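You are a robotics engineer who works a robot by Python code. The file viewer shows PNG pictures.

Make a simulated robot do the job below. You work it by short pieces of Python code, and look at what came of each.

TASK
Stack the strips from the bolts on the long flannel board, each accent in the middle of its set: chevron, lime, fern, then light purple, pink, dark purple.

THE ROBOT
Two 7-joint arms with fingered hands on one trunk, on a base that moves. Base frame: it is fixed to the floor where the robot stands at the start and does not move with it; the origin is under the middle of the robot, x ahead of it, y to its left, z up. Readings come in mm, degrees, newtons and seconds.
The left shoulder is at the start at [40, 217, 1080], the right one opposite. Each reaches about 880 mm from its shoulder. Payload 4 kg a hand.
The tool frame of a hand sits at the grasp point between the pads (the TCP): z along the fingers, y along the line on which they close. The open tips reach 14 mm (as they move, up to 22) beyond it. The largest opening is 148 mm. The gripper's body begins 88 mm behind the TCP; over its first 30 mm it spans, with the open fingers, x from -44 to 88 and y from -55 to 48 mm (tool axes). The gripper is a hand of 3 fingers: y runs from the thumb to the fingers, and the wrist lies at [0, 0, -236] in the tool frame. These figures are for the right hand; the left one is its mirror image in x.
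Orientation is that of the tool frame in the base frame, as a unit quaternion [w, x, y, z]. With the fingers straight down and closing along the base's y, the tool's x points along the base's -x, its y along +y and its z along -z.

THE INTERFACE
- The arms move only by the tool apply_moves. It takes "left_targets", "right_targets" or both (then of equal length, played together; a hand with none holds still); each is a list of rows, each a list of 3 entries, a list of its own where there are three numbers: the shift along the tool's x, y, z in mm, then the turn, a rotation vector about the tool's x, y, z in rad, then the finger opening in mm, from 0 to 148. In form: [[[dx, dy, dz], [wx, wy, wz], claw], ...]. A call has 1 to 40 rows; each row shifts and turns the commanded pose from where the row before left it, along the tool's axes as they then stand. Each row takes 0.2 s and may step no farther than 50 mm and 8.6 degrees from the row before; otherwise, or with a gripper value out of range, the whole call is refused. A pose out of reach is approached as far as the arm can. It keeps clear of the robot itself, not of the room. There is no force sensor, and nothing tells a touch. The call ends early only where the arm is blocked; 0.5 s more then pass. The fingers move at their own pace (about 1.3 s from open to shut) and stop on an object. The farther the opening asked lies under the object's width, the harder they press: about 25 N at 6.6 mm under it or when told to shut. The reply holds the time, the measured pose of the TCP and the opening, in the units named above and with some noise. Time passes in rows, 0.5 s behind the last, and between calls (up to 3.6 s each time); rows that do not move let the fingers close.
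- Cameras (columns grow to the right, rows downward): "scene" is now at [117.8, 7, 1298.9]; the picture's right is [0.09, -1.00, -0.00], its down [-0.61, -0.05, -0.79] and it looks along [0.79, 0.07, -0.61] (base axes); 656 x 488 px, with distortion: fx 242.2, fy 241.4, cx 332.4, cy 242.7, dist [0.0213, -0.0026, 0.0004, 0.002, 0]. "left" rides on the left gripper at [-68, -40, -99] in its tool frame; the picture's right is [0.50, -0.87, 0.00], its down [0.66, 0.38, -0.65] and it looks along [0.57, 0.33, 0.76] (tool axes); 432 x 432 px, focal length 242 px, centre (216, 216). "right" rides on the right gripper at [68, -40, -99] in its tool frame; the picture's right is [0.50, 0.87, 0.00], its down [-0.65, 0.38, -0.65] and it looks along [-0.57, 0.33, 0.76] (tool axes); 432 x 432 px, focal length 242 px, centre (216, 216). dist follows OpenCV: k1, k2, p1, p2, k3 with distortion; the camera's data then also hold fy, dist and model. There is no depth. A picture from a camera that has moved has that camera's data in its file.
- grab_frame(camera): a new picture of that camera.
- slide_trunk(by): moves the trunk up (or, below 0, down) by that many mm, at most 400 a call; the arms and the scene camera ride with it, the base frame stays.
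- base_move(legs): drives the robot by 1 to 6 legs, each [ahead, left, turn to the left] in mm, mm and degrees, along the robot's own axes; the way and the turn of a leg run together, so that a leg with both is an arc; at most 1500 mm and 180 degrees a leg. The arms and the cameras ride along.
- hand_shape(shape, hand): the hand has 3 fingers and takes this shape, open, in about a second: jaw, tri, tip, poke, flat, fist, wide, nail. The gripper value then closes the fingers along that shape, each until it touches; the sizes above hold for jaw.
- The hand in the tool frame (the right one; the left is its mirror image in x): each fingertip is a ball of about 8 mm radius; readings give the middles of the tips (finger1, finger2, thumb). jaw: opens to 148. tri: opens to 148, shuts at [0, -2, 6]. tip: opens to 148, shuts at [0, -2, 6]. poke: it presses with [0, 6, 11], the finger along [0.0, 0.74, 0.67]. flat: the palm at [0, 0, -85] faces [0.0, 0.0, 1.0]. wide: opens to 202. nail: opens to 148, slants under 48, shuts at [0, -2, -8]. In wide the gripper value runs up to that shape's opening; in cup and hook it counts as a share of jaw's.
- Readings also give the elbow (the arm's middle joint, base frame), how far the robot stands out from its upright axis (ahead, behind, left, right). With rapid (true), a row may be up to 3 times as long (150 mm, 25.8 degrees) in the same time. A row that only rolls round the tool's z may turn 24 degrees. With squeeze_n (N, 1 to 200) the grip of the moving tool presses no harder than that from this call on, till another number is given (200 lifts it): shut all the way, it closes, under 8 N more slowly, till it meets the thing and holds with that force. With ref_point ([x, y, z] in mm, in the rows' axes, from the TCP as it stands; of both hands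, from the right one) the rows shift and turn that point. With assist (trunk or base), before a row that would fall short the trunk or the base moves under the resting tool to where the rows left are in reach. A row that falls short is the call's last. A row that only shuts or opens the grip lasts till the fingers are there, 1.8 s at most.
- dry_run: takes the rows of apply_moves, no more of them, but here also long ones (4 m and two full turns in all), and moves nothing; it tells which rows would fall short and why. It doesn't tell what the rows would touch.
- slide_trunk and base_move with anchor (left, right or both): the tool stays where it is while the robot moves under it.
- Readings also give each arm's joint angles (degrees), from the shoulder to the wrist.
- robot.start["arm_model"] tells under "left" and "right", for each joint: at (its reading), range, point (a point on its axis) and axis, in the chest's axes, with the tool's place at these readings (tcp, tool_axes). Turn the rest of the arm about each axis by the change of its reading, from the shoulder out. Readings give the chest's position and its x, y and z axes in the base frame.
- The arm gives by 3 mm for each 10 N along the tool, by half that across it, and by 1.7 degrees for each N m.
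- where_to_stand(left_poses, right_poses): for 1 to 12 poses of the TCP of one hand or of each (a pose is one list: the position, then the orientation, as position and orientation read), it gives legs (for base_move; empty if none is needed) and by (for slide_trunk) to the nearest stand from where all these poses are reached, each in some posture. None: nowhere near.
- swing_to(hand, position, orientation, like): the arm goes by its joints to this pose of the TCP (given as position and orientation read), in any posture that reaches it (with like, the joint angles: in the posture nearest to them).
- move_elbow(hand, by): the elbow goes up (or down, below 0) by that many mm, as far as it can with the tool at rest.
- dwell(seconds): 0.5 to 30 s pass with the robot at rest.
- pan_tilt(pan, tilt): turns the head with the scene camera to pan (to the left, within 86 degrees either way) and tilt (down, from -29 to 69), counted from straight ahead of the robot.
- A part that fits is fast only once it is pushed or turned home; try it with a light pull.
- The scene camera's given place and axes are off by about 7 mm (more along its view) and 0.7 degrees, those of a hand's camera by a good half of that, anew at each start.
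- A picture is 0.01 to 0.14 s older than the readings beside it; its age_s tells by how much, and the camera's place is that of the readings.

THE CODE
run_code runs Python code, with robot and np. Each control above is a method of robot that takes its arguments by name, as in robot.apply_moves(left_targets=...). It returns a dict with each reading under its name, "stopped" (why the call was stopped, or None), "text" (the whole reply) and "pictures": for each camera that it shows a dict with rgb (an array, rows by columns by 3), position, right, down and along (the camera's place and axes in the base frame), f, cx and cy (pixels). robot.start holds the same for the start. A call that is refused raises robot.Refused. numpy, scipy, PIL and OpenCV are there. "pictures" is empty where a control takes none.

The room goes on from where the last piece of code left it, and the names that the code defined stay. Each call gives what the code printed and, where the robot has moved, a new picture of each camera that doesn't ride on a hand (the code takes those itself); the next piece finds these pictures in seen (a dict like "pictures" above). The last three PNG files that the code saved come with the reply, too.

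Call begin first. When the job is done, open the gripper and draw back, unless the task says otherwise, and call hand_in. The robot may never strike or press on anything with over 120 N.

Request:
begin()

```text
The code runs in /workdir/runs/start0.
time_s: 0.0
left_position: [448.4, 59.4, 1223.7]
left_orientation: [-0.001, 0.0, 1.0, 0.001]
left_opening: 147.6
left_shape: jaw
left_fingertips: [[-71.1, 41.2, 5.5], [70.6, 40.4, 5.4], [0.2, -81.8, 6.3]]
left_joint angles: [140.9, 11.0, -105.6, 64.7, -94.8, 137.2, -87.7]
left_elbow: [277.2, 256.8, 1358.0]
right_position: [382.4, -242.1, 1182.8]
right_orientation: [-0.001, 0.0, 1.0, 0.0]
right_opening: 148.0
right_shape: jaw
right_fingertips: [[71.5, 41.5, 6.0], [-71.5, 40.9, 6.6], [0.6, -82.2, 5.9]]
right_joint angles: [138.4, 43.1, -94.7, 95.8, -111.6, 149.5, 88.4]
right_elbow: [231.4, -442.7, 1291.7]
trunk travel left (down, up): [-250.0, 256.0]
robot x, y, heading: [-2.0, -0.1, 0.0]
stands out: [543.0, 276.0, 334.0, 515.0]
chest position: [4.5, -1.0, 1079.8]
chest axes: [[1.0, 0.0, -0.0039], [0.0, 1.0, 0.001], [0.0039, -0.001, 1.0]]
head pan, tilt: [5.1, 37.5]
at 0 s; pictures: scene
```

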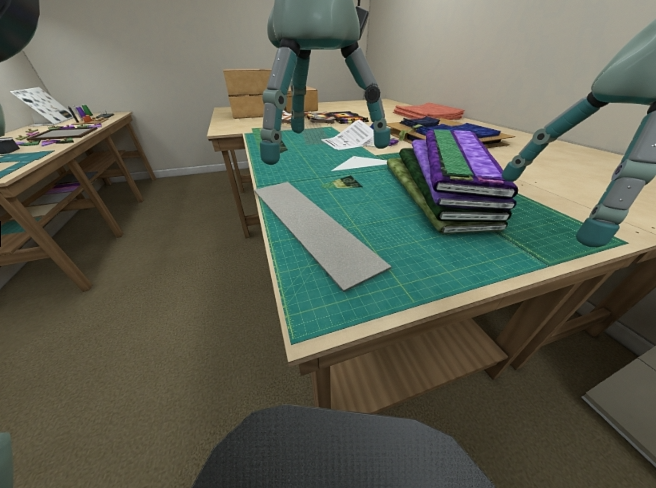

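```python
from PIL import Image
import json
print(robot.start.keys())
print({k:v for k,v in robot.start.items() if k not in('pictures','text')})
for c in ['scene','left','right']:
    r=robot.grab_frame(camera=c)
    p=r['pictures'][c]
    print(c,{k:v for k,v in p.items() if k!='rgb'})
    im=Image.fromarray(p['rgb']); 
    im=im.resize((im.width*2,im.height*2),Image.LANCZOS)
    im.save(f'{c}.png')
```

```text
dict_keys(['stopped', 'text', 'time_s', 'left_position', 'left_orientation', 'left_opening', 'left_shape', 'left_fingertips', 'left_joint angles', 'left_elbow', 'right_position', 'right_orientation', 'right_opening', 'right_shape', 'right_fingertips', 'right_joint angles', 'right_elbow', 'trunk travel left (down, up)', 'robot x, y, heading', 'stands out', 'chest position', 'chest axes', 'head pan, tilt', 'pictures', 'arm_model'])
{'stopped': None, 'time_s': 0.0, 'left_position': [448.4, 59.4, 1223.7], 'left_orientation': [-0.001, 0.0, 1.0, 0.001], 'left_opening': 147.6, 'left_shape': 'jaw', 'left_fingertips': [[-71.1, 41.2, 5.5], [70.6, 40.4, 5.4], [0.2, -81.8, 6.3]], 'left_joint angles': [140.9, 11.0, -105.6, 64.7, -94.8, 137.2, -87.7], 'left_elbow': [277.2, 256.8, 1358.0], 'right_position': [382.4, -242.1, 1182.8], 'right_orientation': [-0.001, 0.0, 1.0, 0.0], 'right_opening': 148.0, 'right_shape': 'jaw', 'right_fingertips': [[71.5, 41.5, 6.0], [-71.5, 40.9, 6.6], [0.6, -82.2, 5.9]], 'right_joint angles': [138.4, 43.1, -94.7, 95.8, -111.6, 149.5, 88.4], 'right_elbow': [231.4, -442.7, 1291.7], 'trunk travel left (down, up)': [-250.0, 256.0], 'robot x, y, heading': [-2.0, -0.1, 0.0], 'stands out': [543.0, 276.0, 334.0, 515.0], 'chest position': [4.5, -1.0, 1079.8], 'chest axes': [[1.0, 0.0, -0.0039], [0.0, 1.0, 0.001], [0.0039, -0.001, 1.0]], 'head pan, tilt': [5.1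, 37.5], 'arm_model': {'left': {'at': [140.92, 11.03, -105.55, 64.7, -94.83, 137.23, -87.74], 'range': [[-66.0, 170.0], [-23.0, 147.0], [-147.0, 147.0], [2.0, 144.0], [-164.0, 164.0], [-164.0, 164.0], [-172.0, 172.0]], 'point': [[35.8, 147.5, 0.8], [35.8, 217.6, 0.8], [103.2, 238.7, 84.5], [270.4, 259.4, 279.1], [332.4, 208.0, 327.3], [437.5, 62.1, 385.0], [437.9, 62.0, 330.0]], 'axis': [[0.0, -1.0, 0.001], [-0.7787, 0.0006, 0.6273], [-0.6158, -0.1921, -0.7642], [0.7181, 0.2625, -0.6446], [-0.5564, 0.7728, -0.3051], [0.03, 0.8659, 0.4992], [-0.0069, 0.0013, 1.0]], 'slides': [False, False, False, False, False, False, False], 'tcp': [439.2, 61.7, 149.3], 'tool_axes': [[-1.0, -0.0007, -0.0069], [-0.0007, 1.0, -0.0013], [0.0069, -0.0013, -1.0]]}, 'right': {'at': [138.38, 43.08, -94.71, 95.8, -111.61, 149.46, 88.36], 'range': [[-66.0, 170.0], [-23.0, 147.0], [-147.0, 147.0], [2.0, 144.0], [-164.0, 164.0], [-164.0, 164.0], [-172.0, 172.0]], 'point': [[35.8, -145.3, 1.1], [35.8, -215.5, 1.2], [88.7, -290.3, 61.3], [227.5, -442.9, 215.2], [284.4, -390.5, 268.4], [371.4, -240.6, 343.6], [371.8, -240.7, 288.6]], 'axis': [[0.0, -1.0, 0.001], [0.7502, -0.0007, -0.6612], [0.4829, -0.6825, 0.5486], [-0.7106, 0.0607, 0.701], [0.4603, 0.7936, 0.3979], [0.0284, 0.865, -0.5009], [0.007, -0.0011, -1.0]], 'slides': [False, False, False, False, False, False, False], 'tcp': [373.0, -240.9, 107.9], 'tool_axes': [[-1.0, 0.0001, -0.007], [0.0002, 1.0, -0.0011], [0.007, -0.0011, -1.0]]}}}
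scene {'position': array([ 117.8,    7. , 1298.9]), 'right': array([ 0.0887, -0.9961, -0.0013]), 'down': array([-0.6097, -0.0532, -0.7908]), 'along': array([ 0.7876,  0.0709, -0.612 ]), 'f': 242.2, 'cx': 332.4, 'cy': 242.7, 'fy': 241.4, 'dist': array([ 0.0213, -0.0026,  0.0004,  0.002 ,  0.    ]), 'model': 'radial', 'age_s': 0.055}
left {'position': array([ 517.5,   18.7, 1324.3]), 'right': array([-5.006e-01, -8.657e-01, -3.000e-04]), 'down': array([-0.6541,  0.378 ,  0.6552]), 'along': array([-0.5671,  0.3281, -0.7555]), 'f': 241.5, 'cx': 216.0, 'cy': 216.0, 'age_s': 0.042}
right {'position': array([ 313.7, -283.5, 1283. ]), 'right': array([-0.5   ,  0.866 ,  0.0019]), 'down': array([0.6566, 0.3777, 0.653 ]), 'along': array([ 0.5647,  0.3278, -0.7574]), 'f': 241.5, 'cx': 216.0, 'cy': 216.0, 'age_s': 0.05}
at 0 s; pictures: scene.png, left.png, right.png
```

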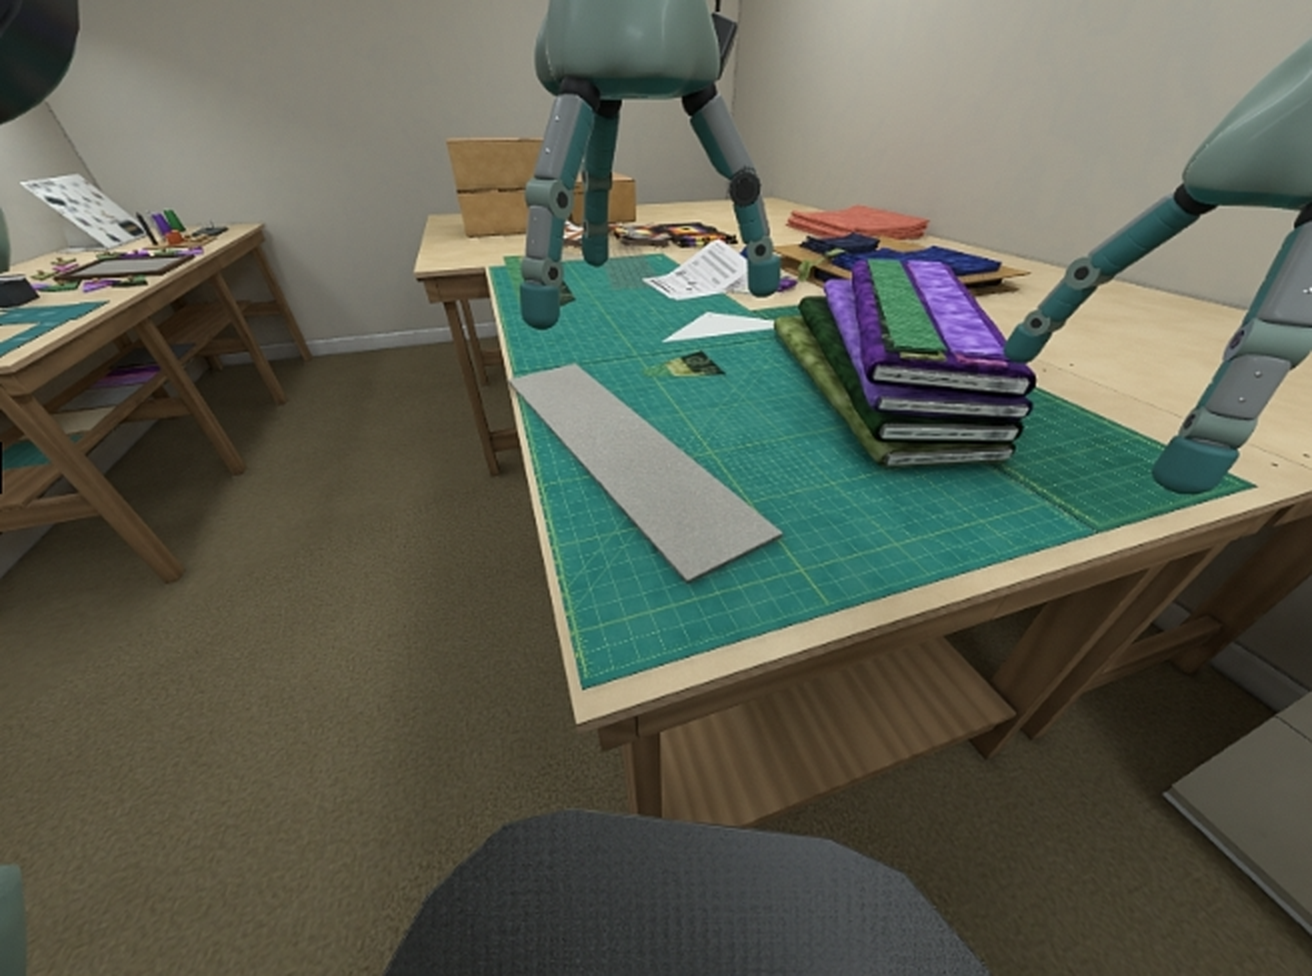

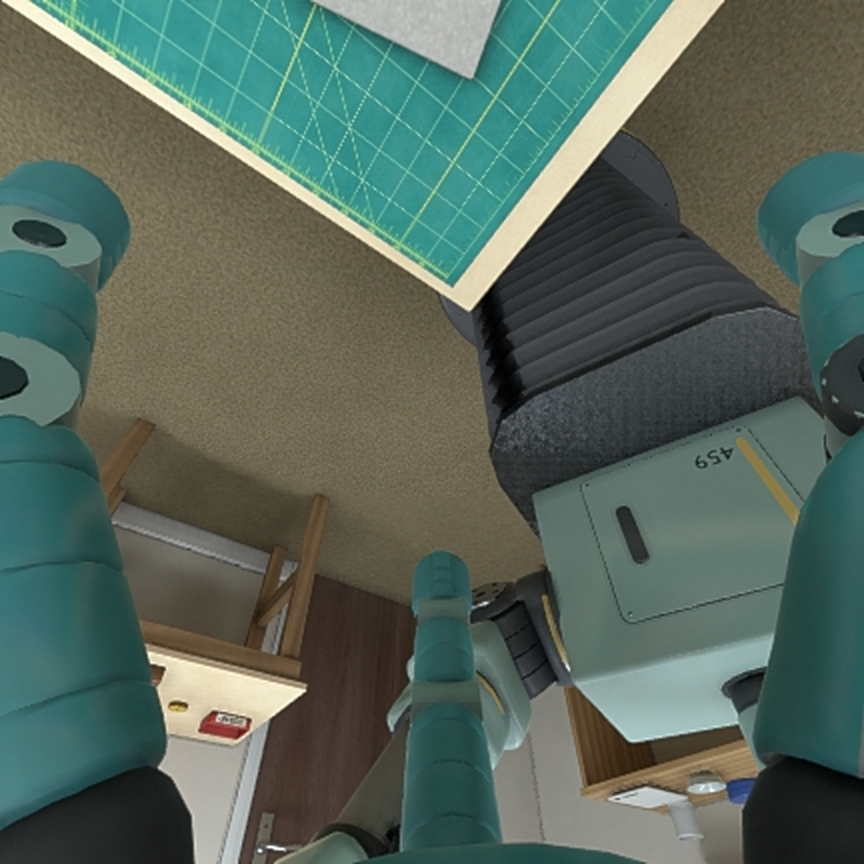

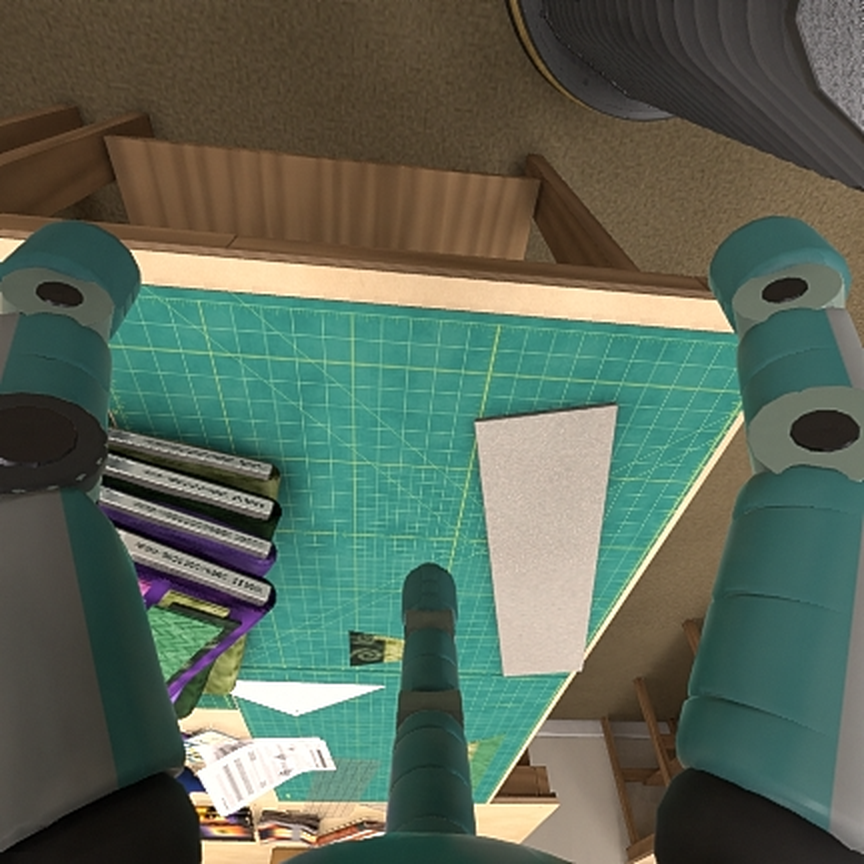

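```python
import cv2
from scipy.spatial.transform import Rotation as Rot
def crop(p,box,s,name):
    im=Image.fromarray(p['rgb']).crop(box)
    im=im.resize((im.width*s,im.height*s),Image.BICUBIC); im.save(name); return im
def ray(p,u,v):
    if 'dist' in p and p['dist'] is not None:
        K=np.array([[p['f'],0,p['cx']],[0,p.get('fy',p['f']),p['cy']],[0,0,1]])
        x,y=cv2.undistortPoints(np.array([[[u,v]]],float),K,np.array(p['dist'],float))[0,0]
    else:
        x,y=(u-p['cx'])/p['f'],(v-p['cy'])/p['f']
    d=np.array(p['along'])+x*np.array(p['right'])+y*np.array(p['down'])
    return np.array(p['position'],float),d/np.linalg.norm(d)
def onz(p,u,v,z):
    o,d=ray(p,u,v); return o+d*(z-o[2])/d[2]
def tri(obs):
    A=np.zeros((3,3));b=np.zeros(3);rs=[]
    for p,u,v in obs:
        o,d=ray(p,u,v);M=np.eye(3)-np.outer(d,d);A+=M;b+=M@o;rs.append((o,M))
    X=np.linalg.solve(A,b)
    return X,[round(float(np.linalg.norm(M@(X-o))),1) for o,M in rs]
def proj(p,X):
    X=np.atleast_2d(np.array(X,float))-np.array(p['position'])
    c=np.stack([X@p['right'],X@p['down'],X@p['along']],1)
    K=np.array([[p['f'],0,p['cx']],[0,p.get('fy',p['f']),p['cy']],[0,0,1]])
    d=np.array(p['dist'],float) if 'dist' in p else np.zeros(5)
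    return cv2.projectPoints(c,np.zeros(3),np.zeros(3),K,d)[0][:,0]
def grab(c): return robot.grab_frame(camera=c)['pictures'][c]
S0=grab('scene');R0=grab('right');L0=grab('left')
crop(S0,(380,110,540,250),7,'a.png')
np.set_printoptions(precision=1,suppress=True)
# board corners
print(tri([(S0,689/2,580/2),(R0,617/2,405/2),(L0,473/2,79/2)]))
print(tri([(S0,782/2,535/2),(R0,475/2,420/2)]))
print(tri([(S0,578/2,364/2),(R0,505/2,675/2)]))
print(tri([(S0,510/2,382/2),(R0,583/2,670/2)]))
print('table corner',tri([(S0,578/2,724/2),(L0,470/2,311/2)]))
```

```text
(array([470.6,  13.9, 905.1]), [5.6, 5.7, 3.4])
(array([556.2, -92.2, 900. ]), [6.5, 6.5])
(array([993.6, 256.1, 917.4]), [9.0, 9.0])
(array([917.4, 366.5, 912.5]), [10.2, 10.2])
table corner (array([309.6,  96.9, 892.4]), [0.6, 0.6])
at 0 s; pictures: a.png
```

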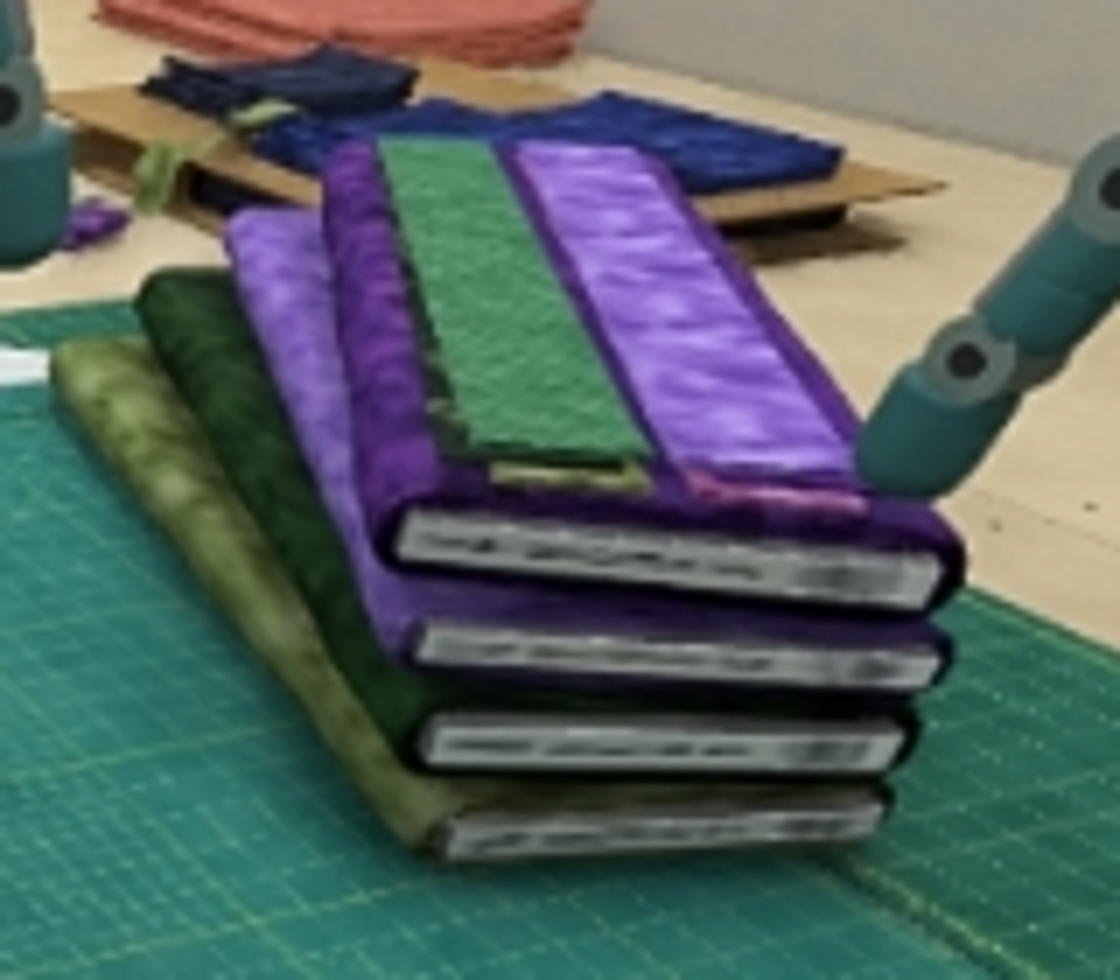

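```python
X,e=tri([(S0,447.1,174.3),(R0,238/2,622/2)]);print(X,e)
for uv in [(447.1,174.3),(472.9,175.4),(434,130),(450.3,130),(380+515/7,110+145/7),(380+640/7,110+147/7),(380+680/7,110+465/7),(380+865/7,110+470/7)]:
    print(onz(S0,*uv,X[2]))
crop(R0,(40,200,160,370),6,'a.png')
def q2R(q): return Rot.from_quat([q[1],q[2],q[3],q[0]])
def R2q(R):
    q=R.as_quat(); return [float(q[3]),float(q[0]),float(q[1]),float(q[2])]
last=dict(robot.start)
def upd(r):
    global last
    for k,v in r.items():
        if k not in('pictures',): last[k]=v
    return r
def pose(h): return np.array(last[h+'_position'],float),q2R(last[h+'_orientation'])
print(robot.dwell(seconds=0.5)['text'])
```

```text
[ 746.7 -230.1 1062.2] [8.0, 8.0]
[ 724.9 -224.5 1062.2]
[ 722.1 -284.4 1062.2]
[1180.1 -298.1 1062.2]
[1182.9 -360.3 1062.2]
[1172.  -369.4 1062.2]
[1170.2 -434.6 1062.2]
[ 716.2 -292.2 1062.2]
[ 715.9 -352.2 1062.2]
time_s: 0.5
left_position: [448.8, 59.1, 1223.8]
left_orientation: [-0.001, 0.0, 1.0, 0.002]
left_opening: 147.6
left_shape: jaw
left_fingertips: [[-71.1, 41.2, 5.5], [70.6, 40.4, 5.4], [0.2, -81.8, 6.3]]
left_joint angles: [140.9, 10.9, -105.7, 64.4, -94.9, 137.4, -88.0]
left_elbow: [275.6, 257.3, 1357.6]
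right_position: [382.8, -242.6, 1182.4]
right_orientation: [-0.001, 0.0, 1.0, 0.001]
right_opening: 148.0
right_shape: jaw
right_fingertips: [[71.5, 41.5, 6.0], [-71.5, 40.9, 6.6], [0.6, -82.2, 5.9]]
right_joint angles: [138.3, 43.1, -94.7, 95.8, -111.6, 149.4, 88.3]
right_elbow: [231.4, -442.7, 1291.7]
trunk travel left (down, up): [-250.0, 256.0]
robot x, y, heading: [-2.0, -0.1, 0.0]
stands out: [544.0, 276.0, 333.0, 516.0]
chest position: [4.6, -1.0, 1079.8]
chest axes: [[1.0, 0.0, -0.004], [0.0, 1.0, 0.0011], [0.004, -0.0011, 1.0]]
head pan, tilt: [5.1, 37.5]
at 1 s; pictures: scene, a.png
```

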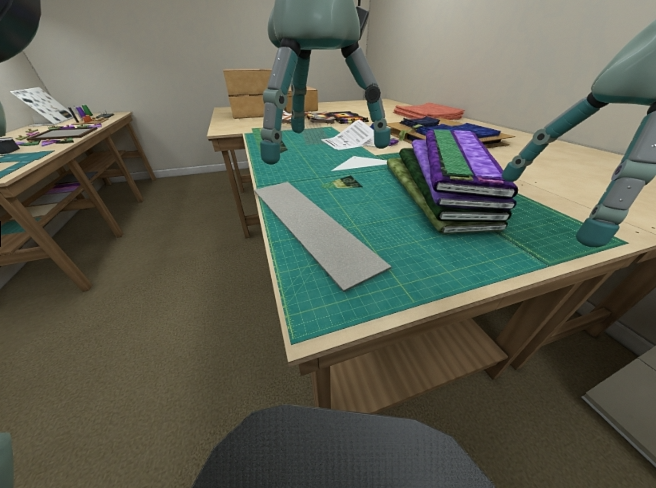

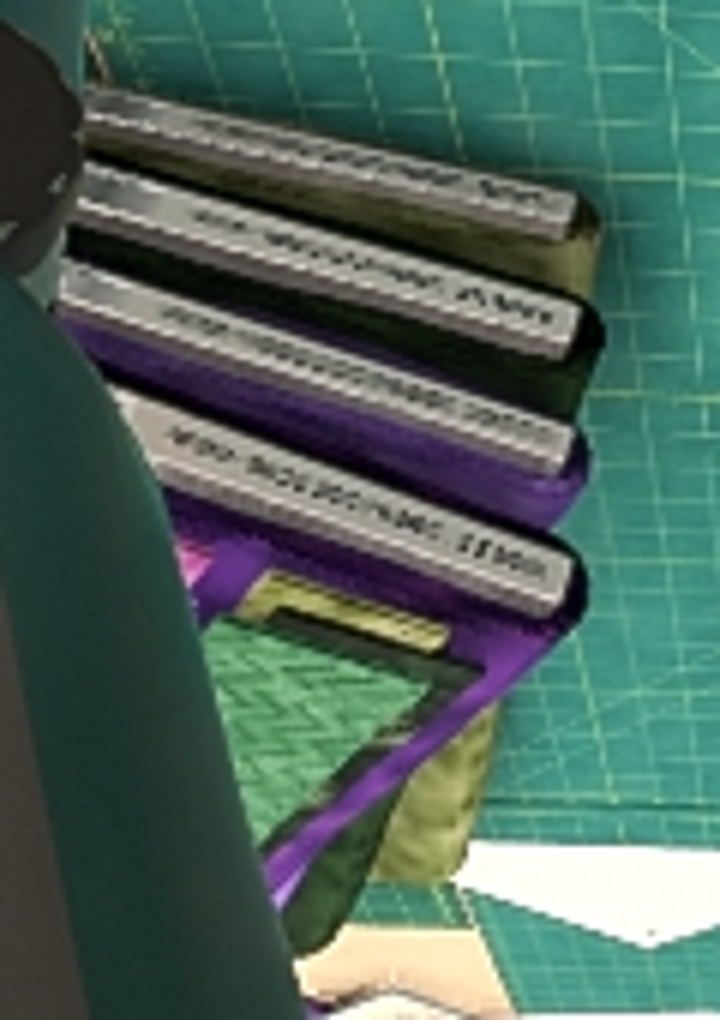

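```python
r=upd(robot.slide_trunk(by=220));print(r['text'])
r=upd(robot.pan_tilt(pan=-15,tilt=40))
S1=grab('scene');R1=grab('right');L1=grab('left')
def big(p,name,s=2):
    im=Image.fromarray(p['rgb']); im=im.resize((im.width*s,im.height*s),Image.LANCZOS); im.save(name)
big(S1,'a.png');big(R1,'b.png')
```

```text
time_s: 3.8
left_position: [450.4, 59.6, 1445.1]
left_orientation: [-0.002, 0.0, 1.0, 0.002]
left_opening: 147.6
left_shape: jaw
left_fingertips: [[-71.1, 41.2, 5.5], [70.6, 40.4, 5.4], [0.2, -81.8, 6.3]]
left_joint angles: [141.2, 10.9, -105.9, 64.4, -94.7, 137.5, -88.2]
left_elbow: [276.0, 256.4, 1578.3]
right_position: [383.2, -244.9, 1402.0]
right_orientation: [-0.001, 0.0, 1.0, 0.001]
right_opening: 148.0
right_shape: jaw
right_fingertips: [[71.5, 41.5, 6.0], [-71.5, 40.9, 6.6], [0.6, -82.2, 5.9]]
right_joint angles: [138.6, 43.1, -94.9, 95.7, -111.5, 149.5, 88.2]
right_elbow: [228.3, -442.2, 1513.0]
trunk travel left (down, up): [-470.0, 36.0]
robot x, y, heading: [-2.0, -0.1, 0.0]
stands out: [544.0, 276.0, 332.0, 516.0]
chest position: [6.1, -1.7, 1297.7]
chest axes: [[1.0, 0.0, -0.0042], [0.0, 1.0, 0.0011], [0.0042, -0.0011, 1.0]]
head pan, tilt: [5.1, 37.5]
at 5 s; pictures: scene, a.png, b.png
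```

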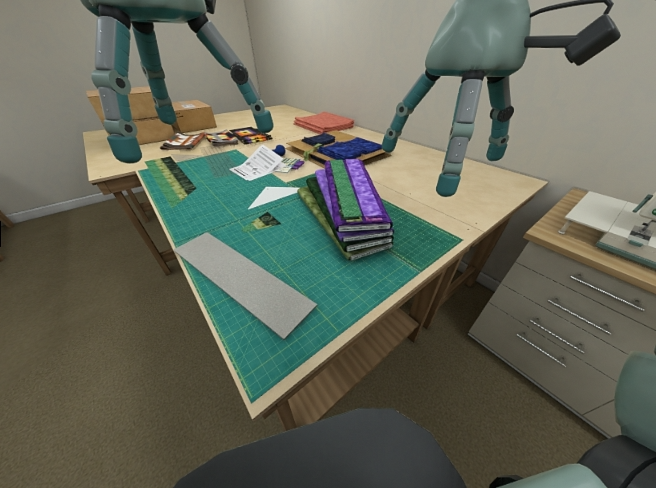

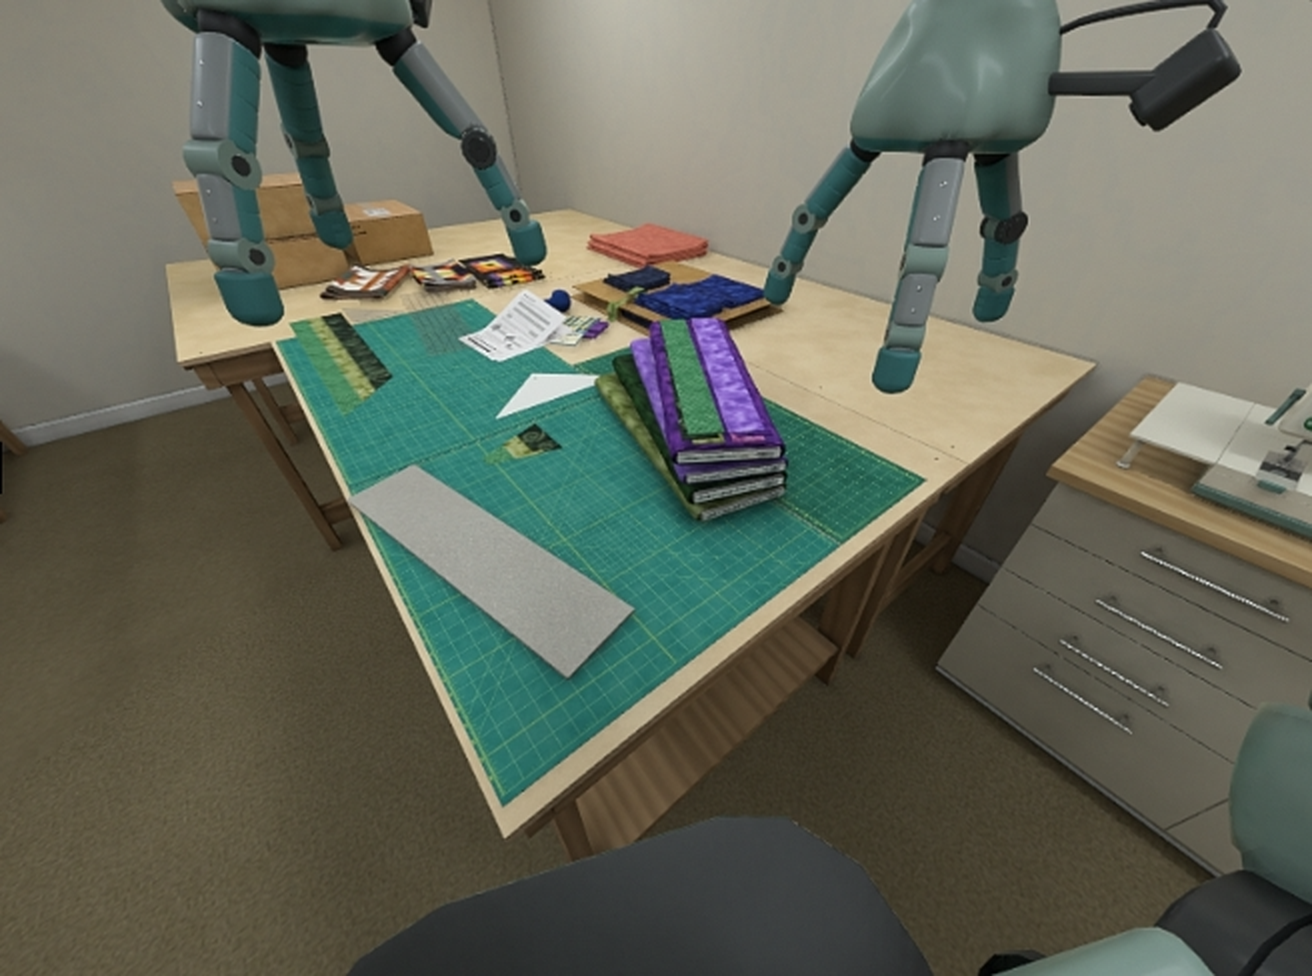

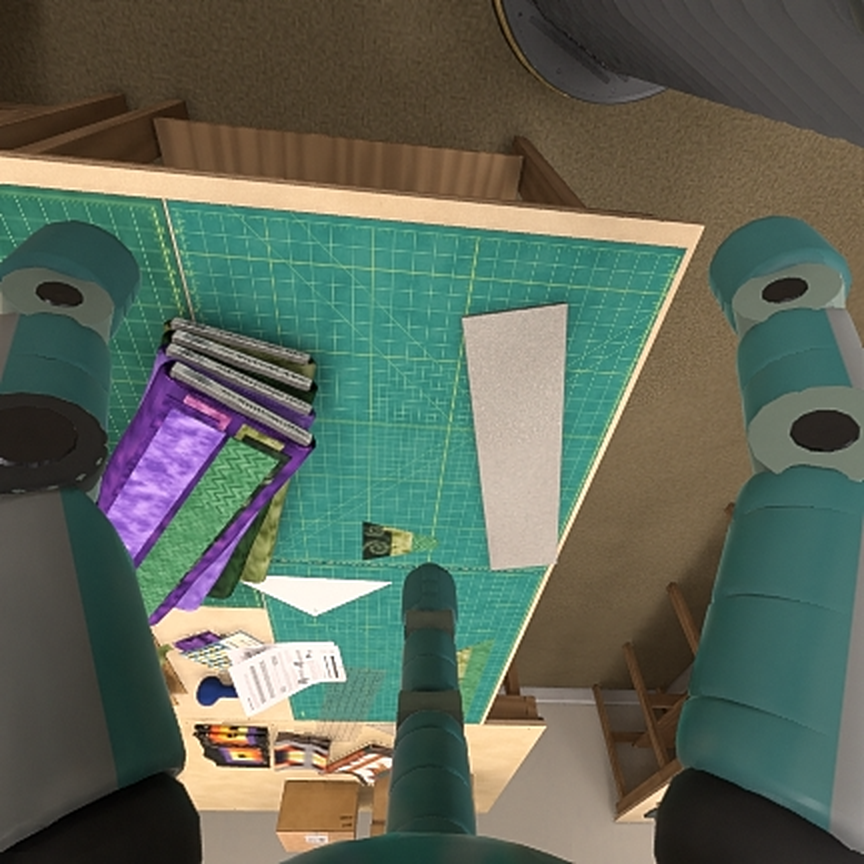

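```python
from scipy.spatial.transform import Slerp
def mkrows(p0,R0_,p1,R1_,g,step=40,dstep=7,n=None):
    p0=np.array(p0,float);p1=np.array(p1,float)
    ang=np.degrees((R0_.inv()*R1_).magnitude())
    if n is None: n=max(1,int(np.ceil(np.linalg.norm(p1-p0)/step)),int(np.ceil(ang/dstep)))
    rv=(R0_.inv()*R1_).as_rotvec()
    rows=[];Rc=R0_
    for i in range(n):
        d=Rc.inv().apply((p1-p0)/n)
        rows.append([d.tolist(),(rv/n).tolist(),float(g)])
        Rc=Rc*Rot.from_rotvec(rv/n)
    return rows
G={'left':148,'right':148}
def path_rows(h,wps,step=40,dstep=7,start=None):
    p,R=pose(h) if start is None else start;rows=[]
    for w in wps:
        p1=np.array(w[0],float);R1_=w[1] if w[1] is not None else R
        g=w[2] if len(w)>2 and w[2] is not None else G[h]
        rows+=mkrows(p,R,p1,R1_,g,step,dstep);p,R=p1,R1_
    return rows
def play(h,rows,**kw):
    for i in range(0,len(rows),40):
        r=upd(robot.apply_moves(**{h+'_targets':rows[i:i+40]},**kw))
        G[h]=rows[i:i+40][-1][2]
        if r['stopped']: print('STOPPED',r['stopped']);break
    return r
def go(h,p,R=None,g=None,step=40,dstep=7,quiet=False,**kw):
    if R is None: R=pose(h)[1]
    r=play(h,path_rows(h,[(p,R,g)],step,dstep),**kw)
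    pp,RR=pose(h)
    if not quiet: print(h,'at',pp,'err',pp-np.array(p),'ang',round(np.degrees((RR.inv()*R).magnitude()),1),'open',last[h+'_opening'])
    return r
def dry(h,wps):
    r=robot.dry_run(**{h+'_targets':path_rows(h,wps,step=150,dstep=25)[:40]});print(r['text'])
DOWN=q2R([0,0,1,0])
def ori(yaw=0,tilt=0,roll=0):
    # yaw about base z ; tilt: fingers lean forward (toward yawed +x); roll: fingers lean toward the yawed +y
    return Rot.from_euler('z',yaw,degrees=True)*Rot.from_euler('y',-tilt,degrees=True)*Rot.from_euler('x',roll,degrees=True)*DOWN
print(ori(0,20,0).apply([0,0,1])*100,ori(0,0,20).apply([0,0,1])*100)
dry('right',[([640,-300,1230],ori(-30,0))])
```

```text
[ 34.2   0.  -94. ] [  0.   34.2 -94. ]
every row is in reach
right fingertips at the last pose, as now bent (base frame): [[597.0, -228.0, 1226.0], [720.0, -299.0, 1226.0], [597.0, -370.0, 1226.0]]
at 5 s; pictures: scene
```

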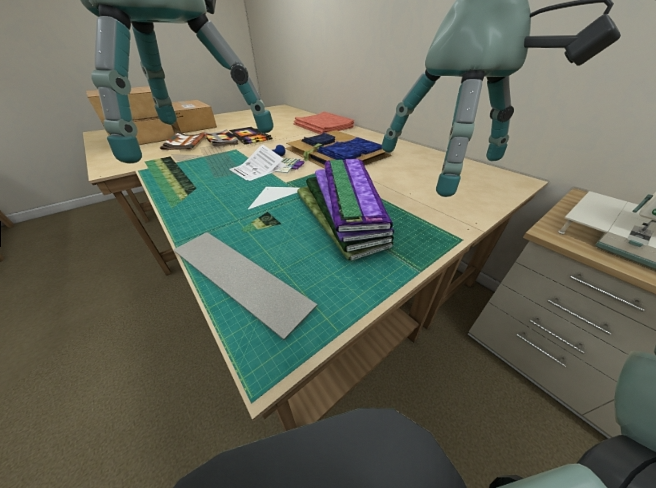

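```python
go('right',[640,-300,1230],ori(-30,0))
R2=grab('right');big(R2,'a.png')
go('right',[650,-290,1130],ori(-30,0))
R3=grab('right');big(R3,'b.png')
```

```text
right at [ 639.4 -298.5 1231.6] err [-0.6  1.5  1.6] ang 0.4 open 148.0
right at [ 651.2 -288.7 1130.5] err [1.2 1.3 0.5] ang 0.4 open 148.0
at 9 s; pictures: scene, a.png, b.png
```

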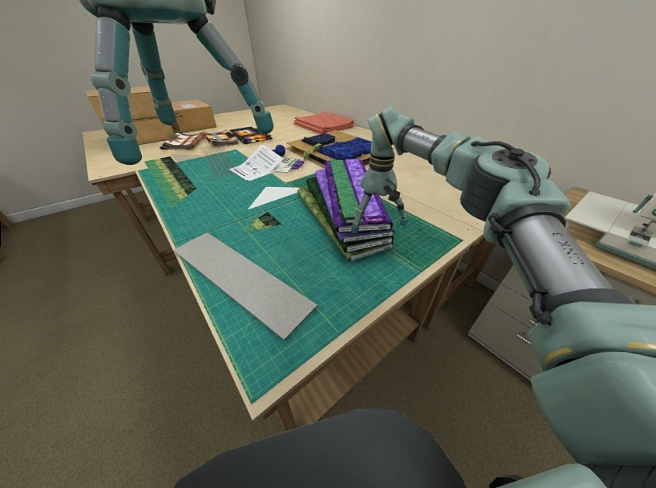

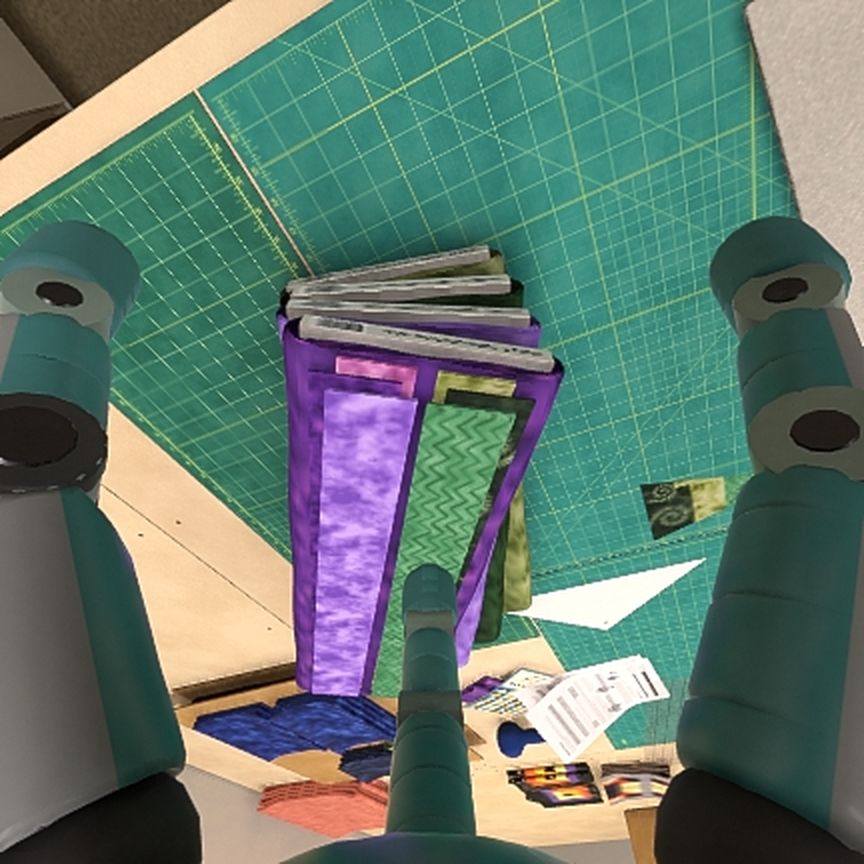

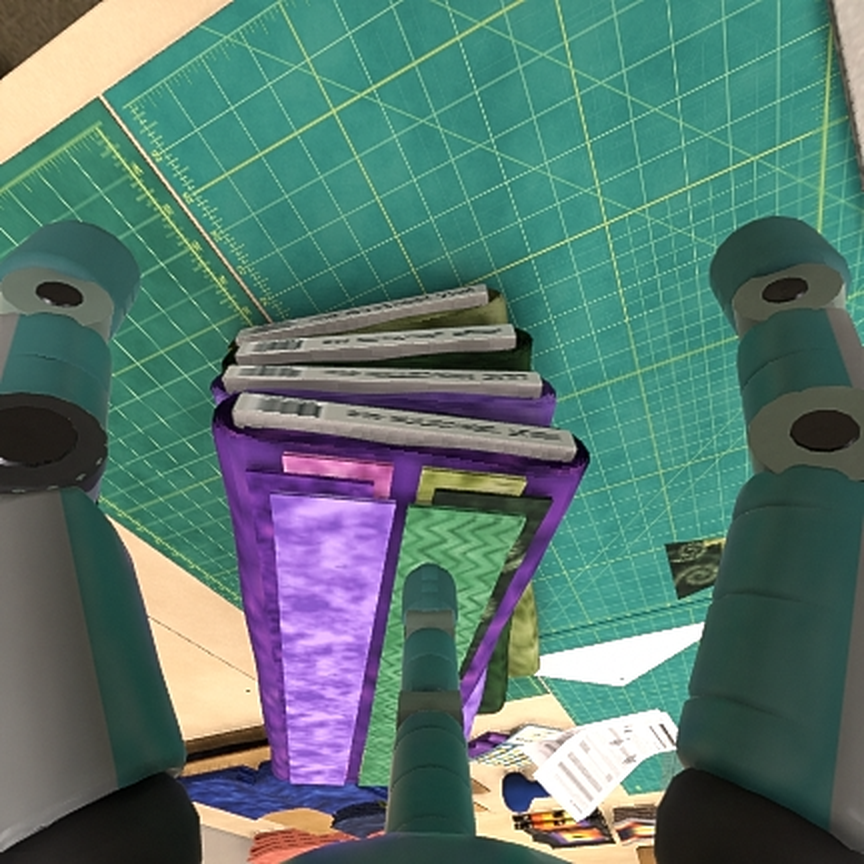

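```python
crop(R3,(100,185,300,285),6,'a.png')
crop(R2,(130,150,290,230),7,'b.png')
```

```text
at 9 s; pictures: a.png, b.png
```

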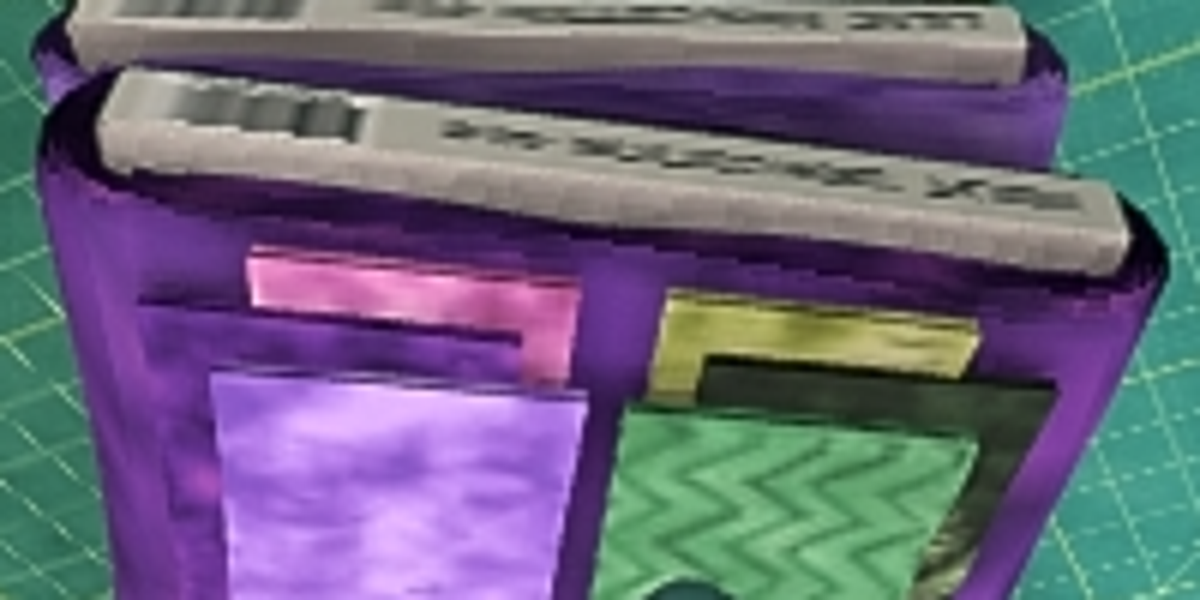

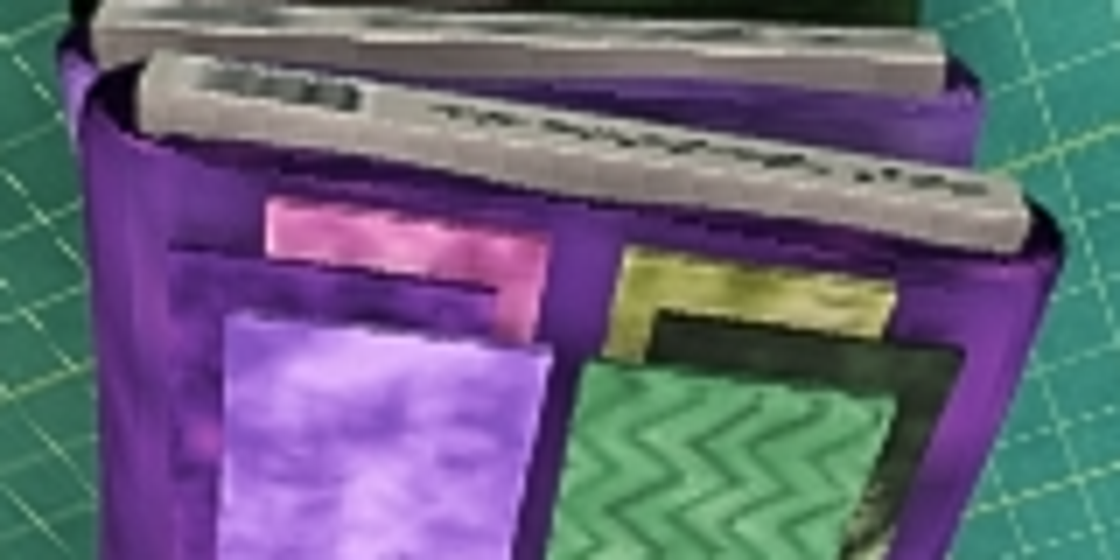

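```python
def c3(u,v): return (R3,100+(u+.5)/6-.5,185+(v+.5)/6-.5)
def c2(u,v): return (R2,130+(u+.5)/7-.5,150+(v+.5)/7-.5)
pts={'pinkR':((248,258),(267,202)),'pinkL':((578,292),(548,237)),'limeR':((668,298),(625,252)),'limeL':((978,335),(897,288)),'fernR':((705,362),(655,315)),'fernL':((1055,392),(965,350)),'chevR':((625,408),(584,362)),'chevL':((978,440),(897,398)),'lpR':((212,377),(226,320)),'lpL':((587,402),(552,350))}
for k,(a,b) in pts.items(): print(k,tri([c3(*a),c2(*b)]))
go('right',[650,-290,1180],ori(-30,0))
go('right',[690,-300,1120],ori(-30,10))
R4=grab('right');big(R4,'a.png')
```

```text
pinkR (array([ 729.4, -362.1, 1061.3]), [0.5, 0.5])
pinkL (array([ 735. , -309.6, 1064. ]), [0.7, 0.7])
limeR (array([ 741.5, -295.2, 1059. ]), [0.7, 0.7])
limeL (array([ 746.1, -243.4, 1063.7]), [0.4, 0.4])
fernR (array([ 754.3, -289.1, 1061.7]), [0.7, 0.7])
fernL (array([ 761.4, -228.1, 1062.8]), [0.5, 0.5])
chevR (array([ 765.8, -303.2, 1061.9]), [0.7, 0.7])
chevL (array([ 772.7, -240.3, 1064.1]), [0.5, 0.5])
lpR (array([ 754.5, -372.8, 1064.1]), [0.6, 0.6])
lpL (array([ 760.5, -309.4, 1065.1]), [0.6, 0.6])
right at [ 647.7 -291.4 1181.2] err [-2.3 -1.4  1.2] ang 0.2 open 148.0
right at [ 689.1 -299.5 1118.4] err [-0.9  0.5 -1.6] ang 0.3 open 148.0
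at 12 s; pictures: scene, a.png
```

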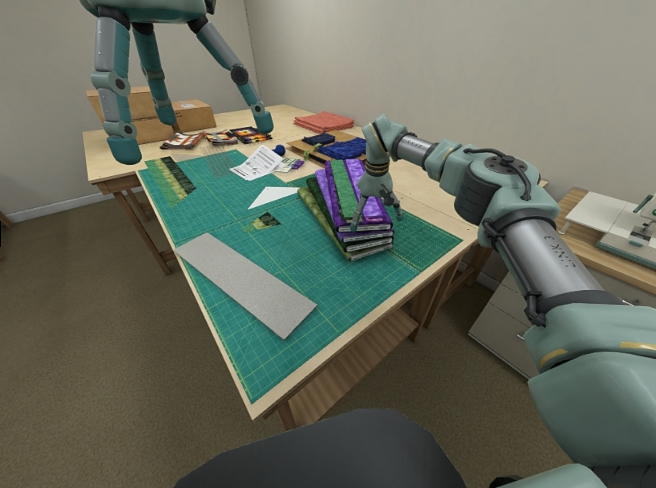

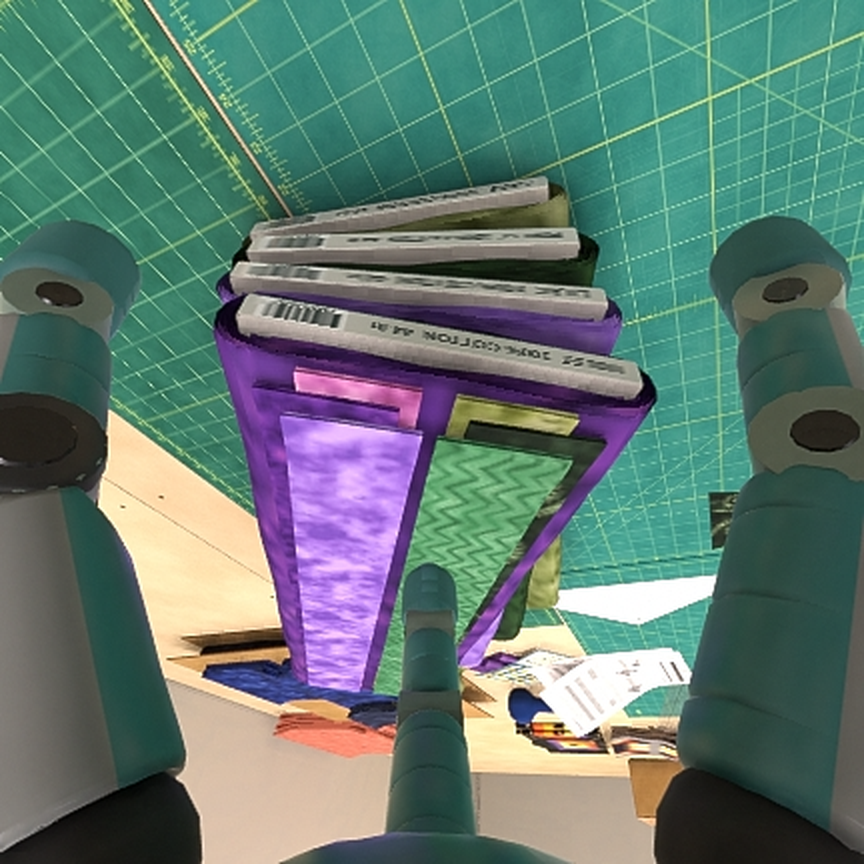

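```python
crop(R4,(115,170,315,250),6,'a.png')
go('right',[600,-300,1130],ori(-30,0))
go('right',[600,-300,1050],ori(-30,15))
R5=grab('right');big(R5,'b.png')
```

```text
right at [ 599.2 -300.5 1131.3] err [-0.8 -0.5  1.3] ang 0.3 open 148.0
right at [ 601.2 -299.9 1049.3] err [ 1.2  0.1 -0.7] ang 0.3 open 148.0
at 15 s; pictures: scene, a.png, b.png
```

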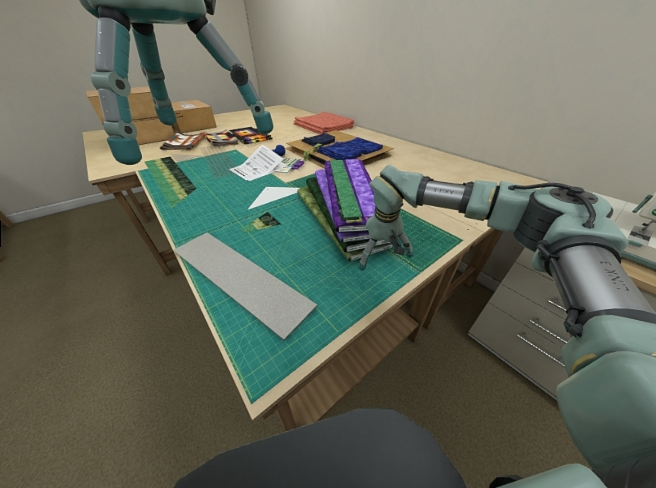

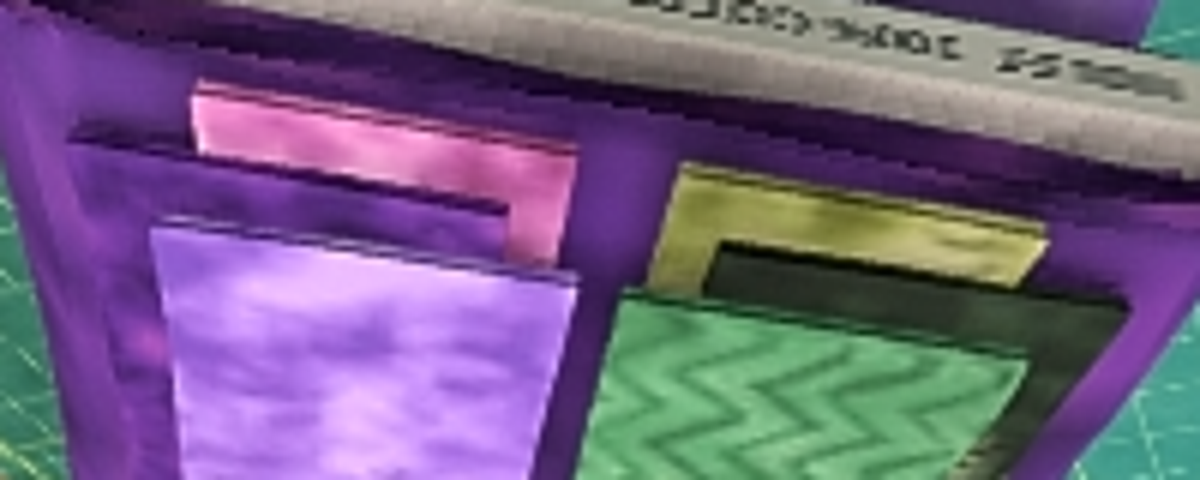

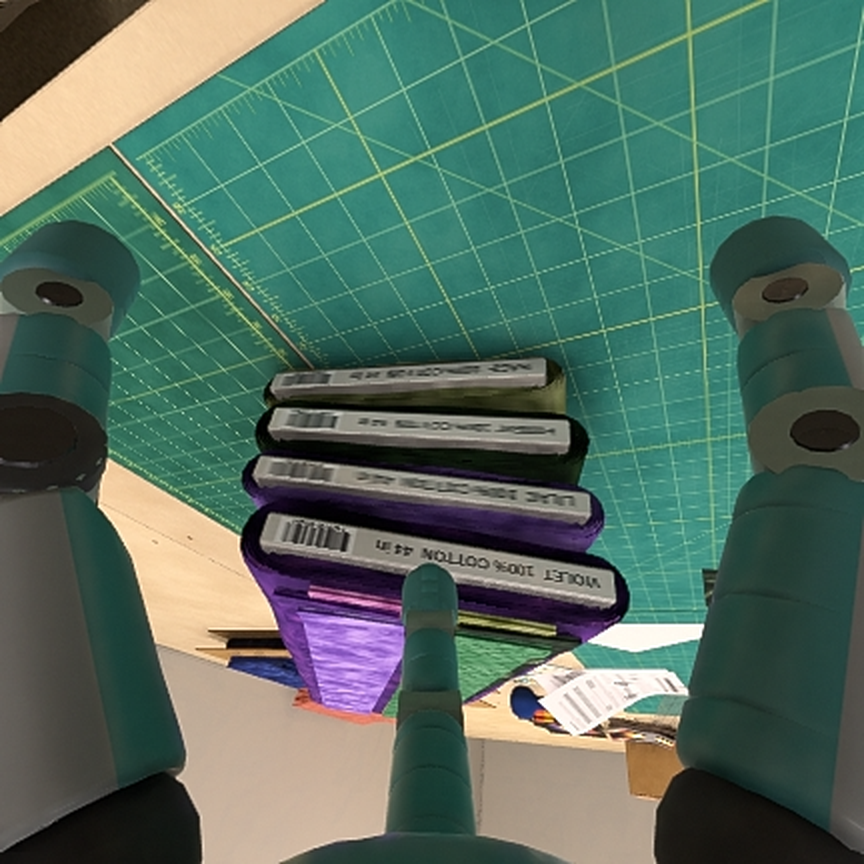

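```python
crop(R5,(135,280,305,340),7,'a.png')
crop(R5,(135,285,210,325),14,'b.png')
go('right',[600,-300,1180],ori(-30,0))
```

```text
right at [ 599.  -301.  1180.2] err [-1.  -1.   0.2] ang 0.3 open 148.0
at 17 s; pictures: scene, a.png, b.png
```

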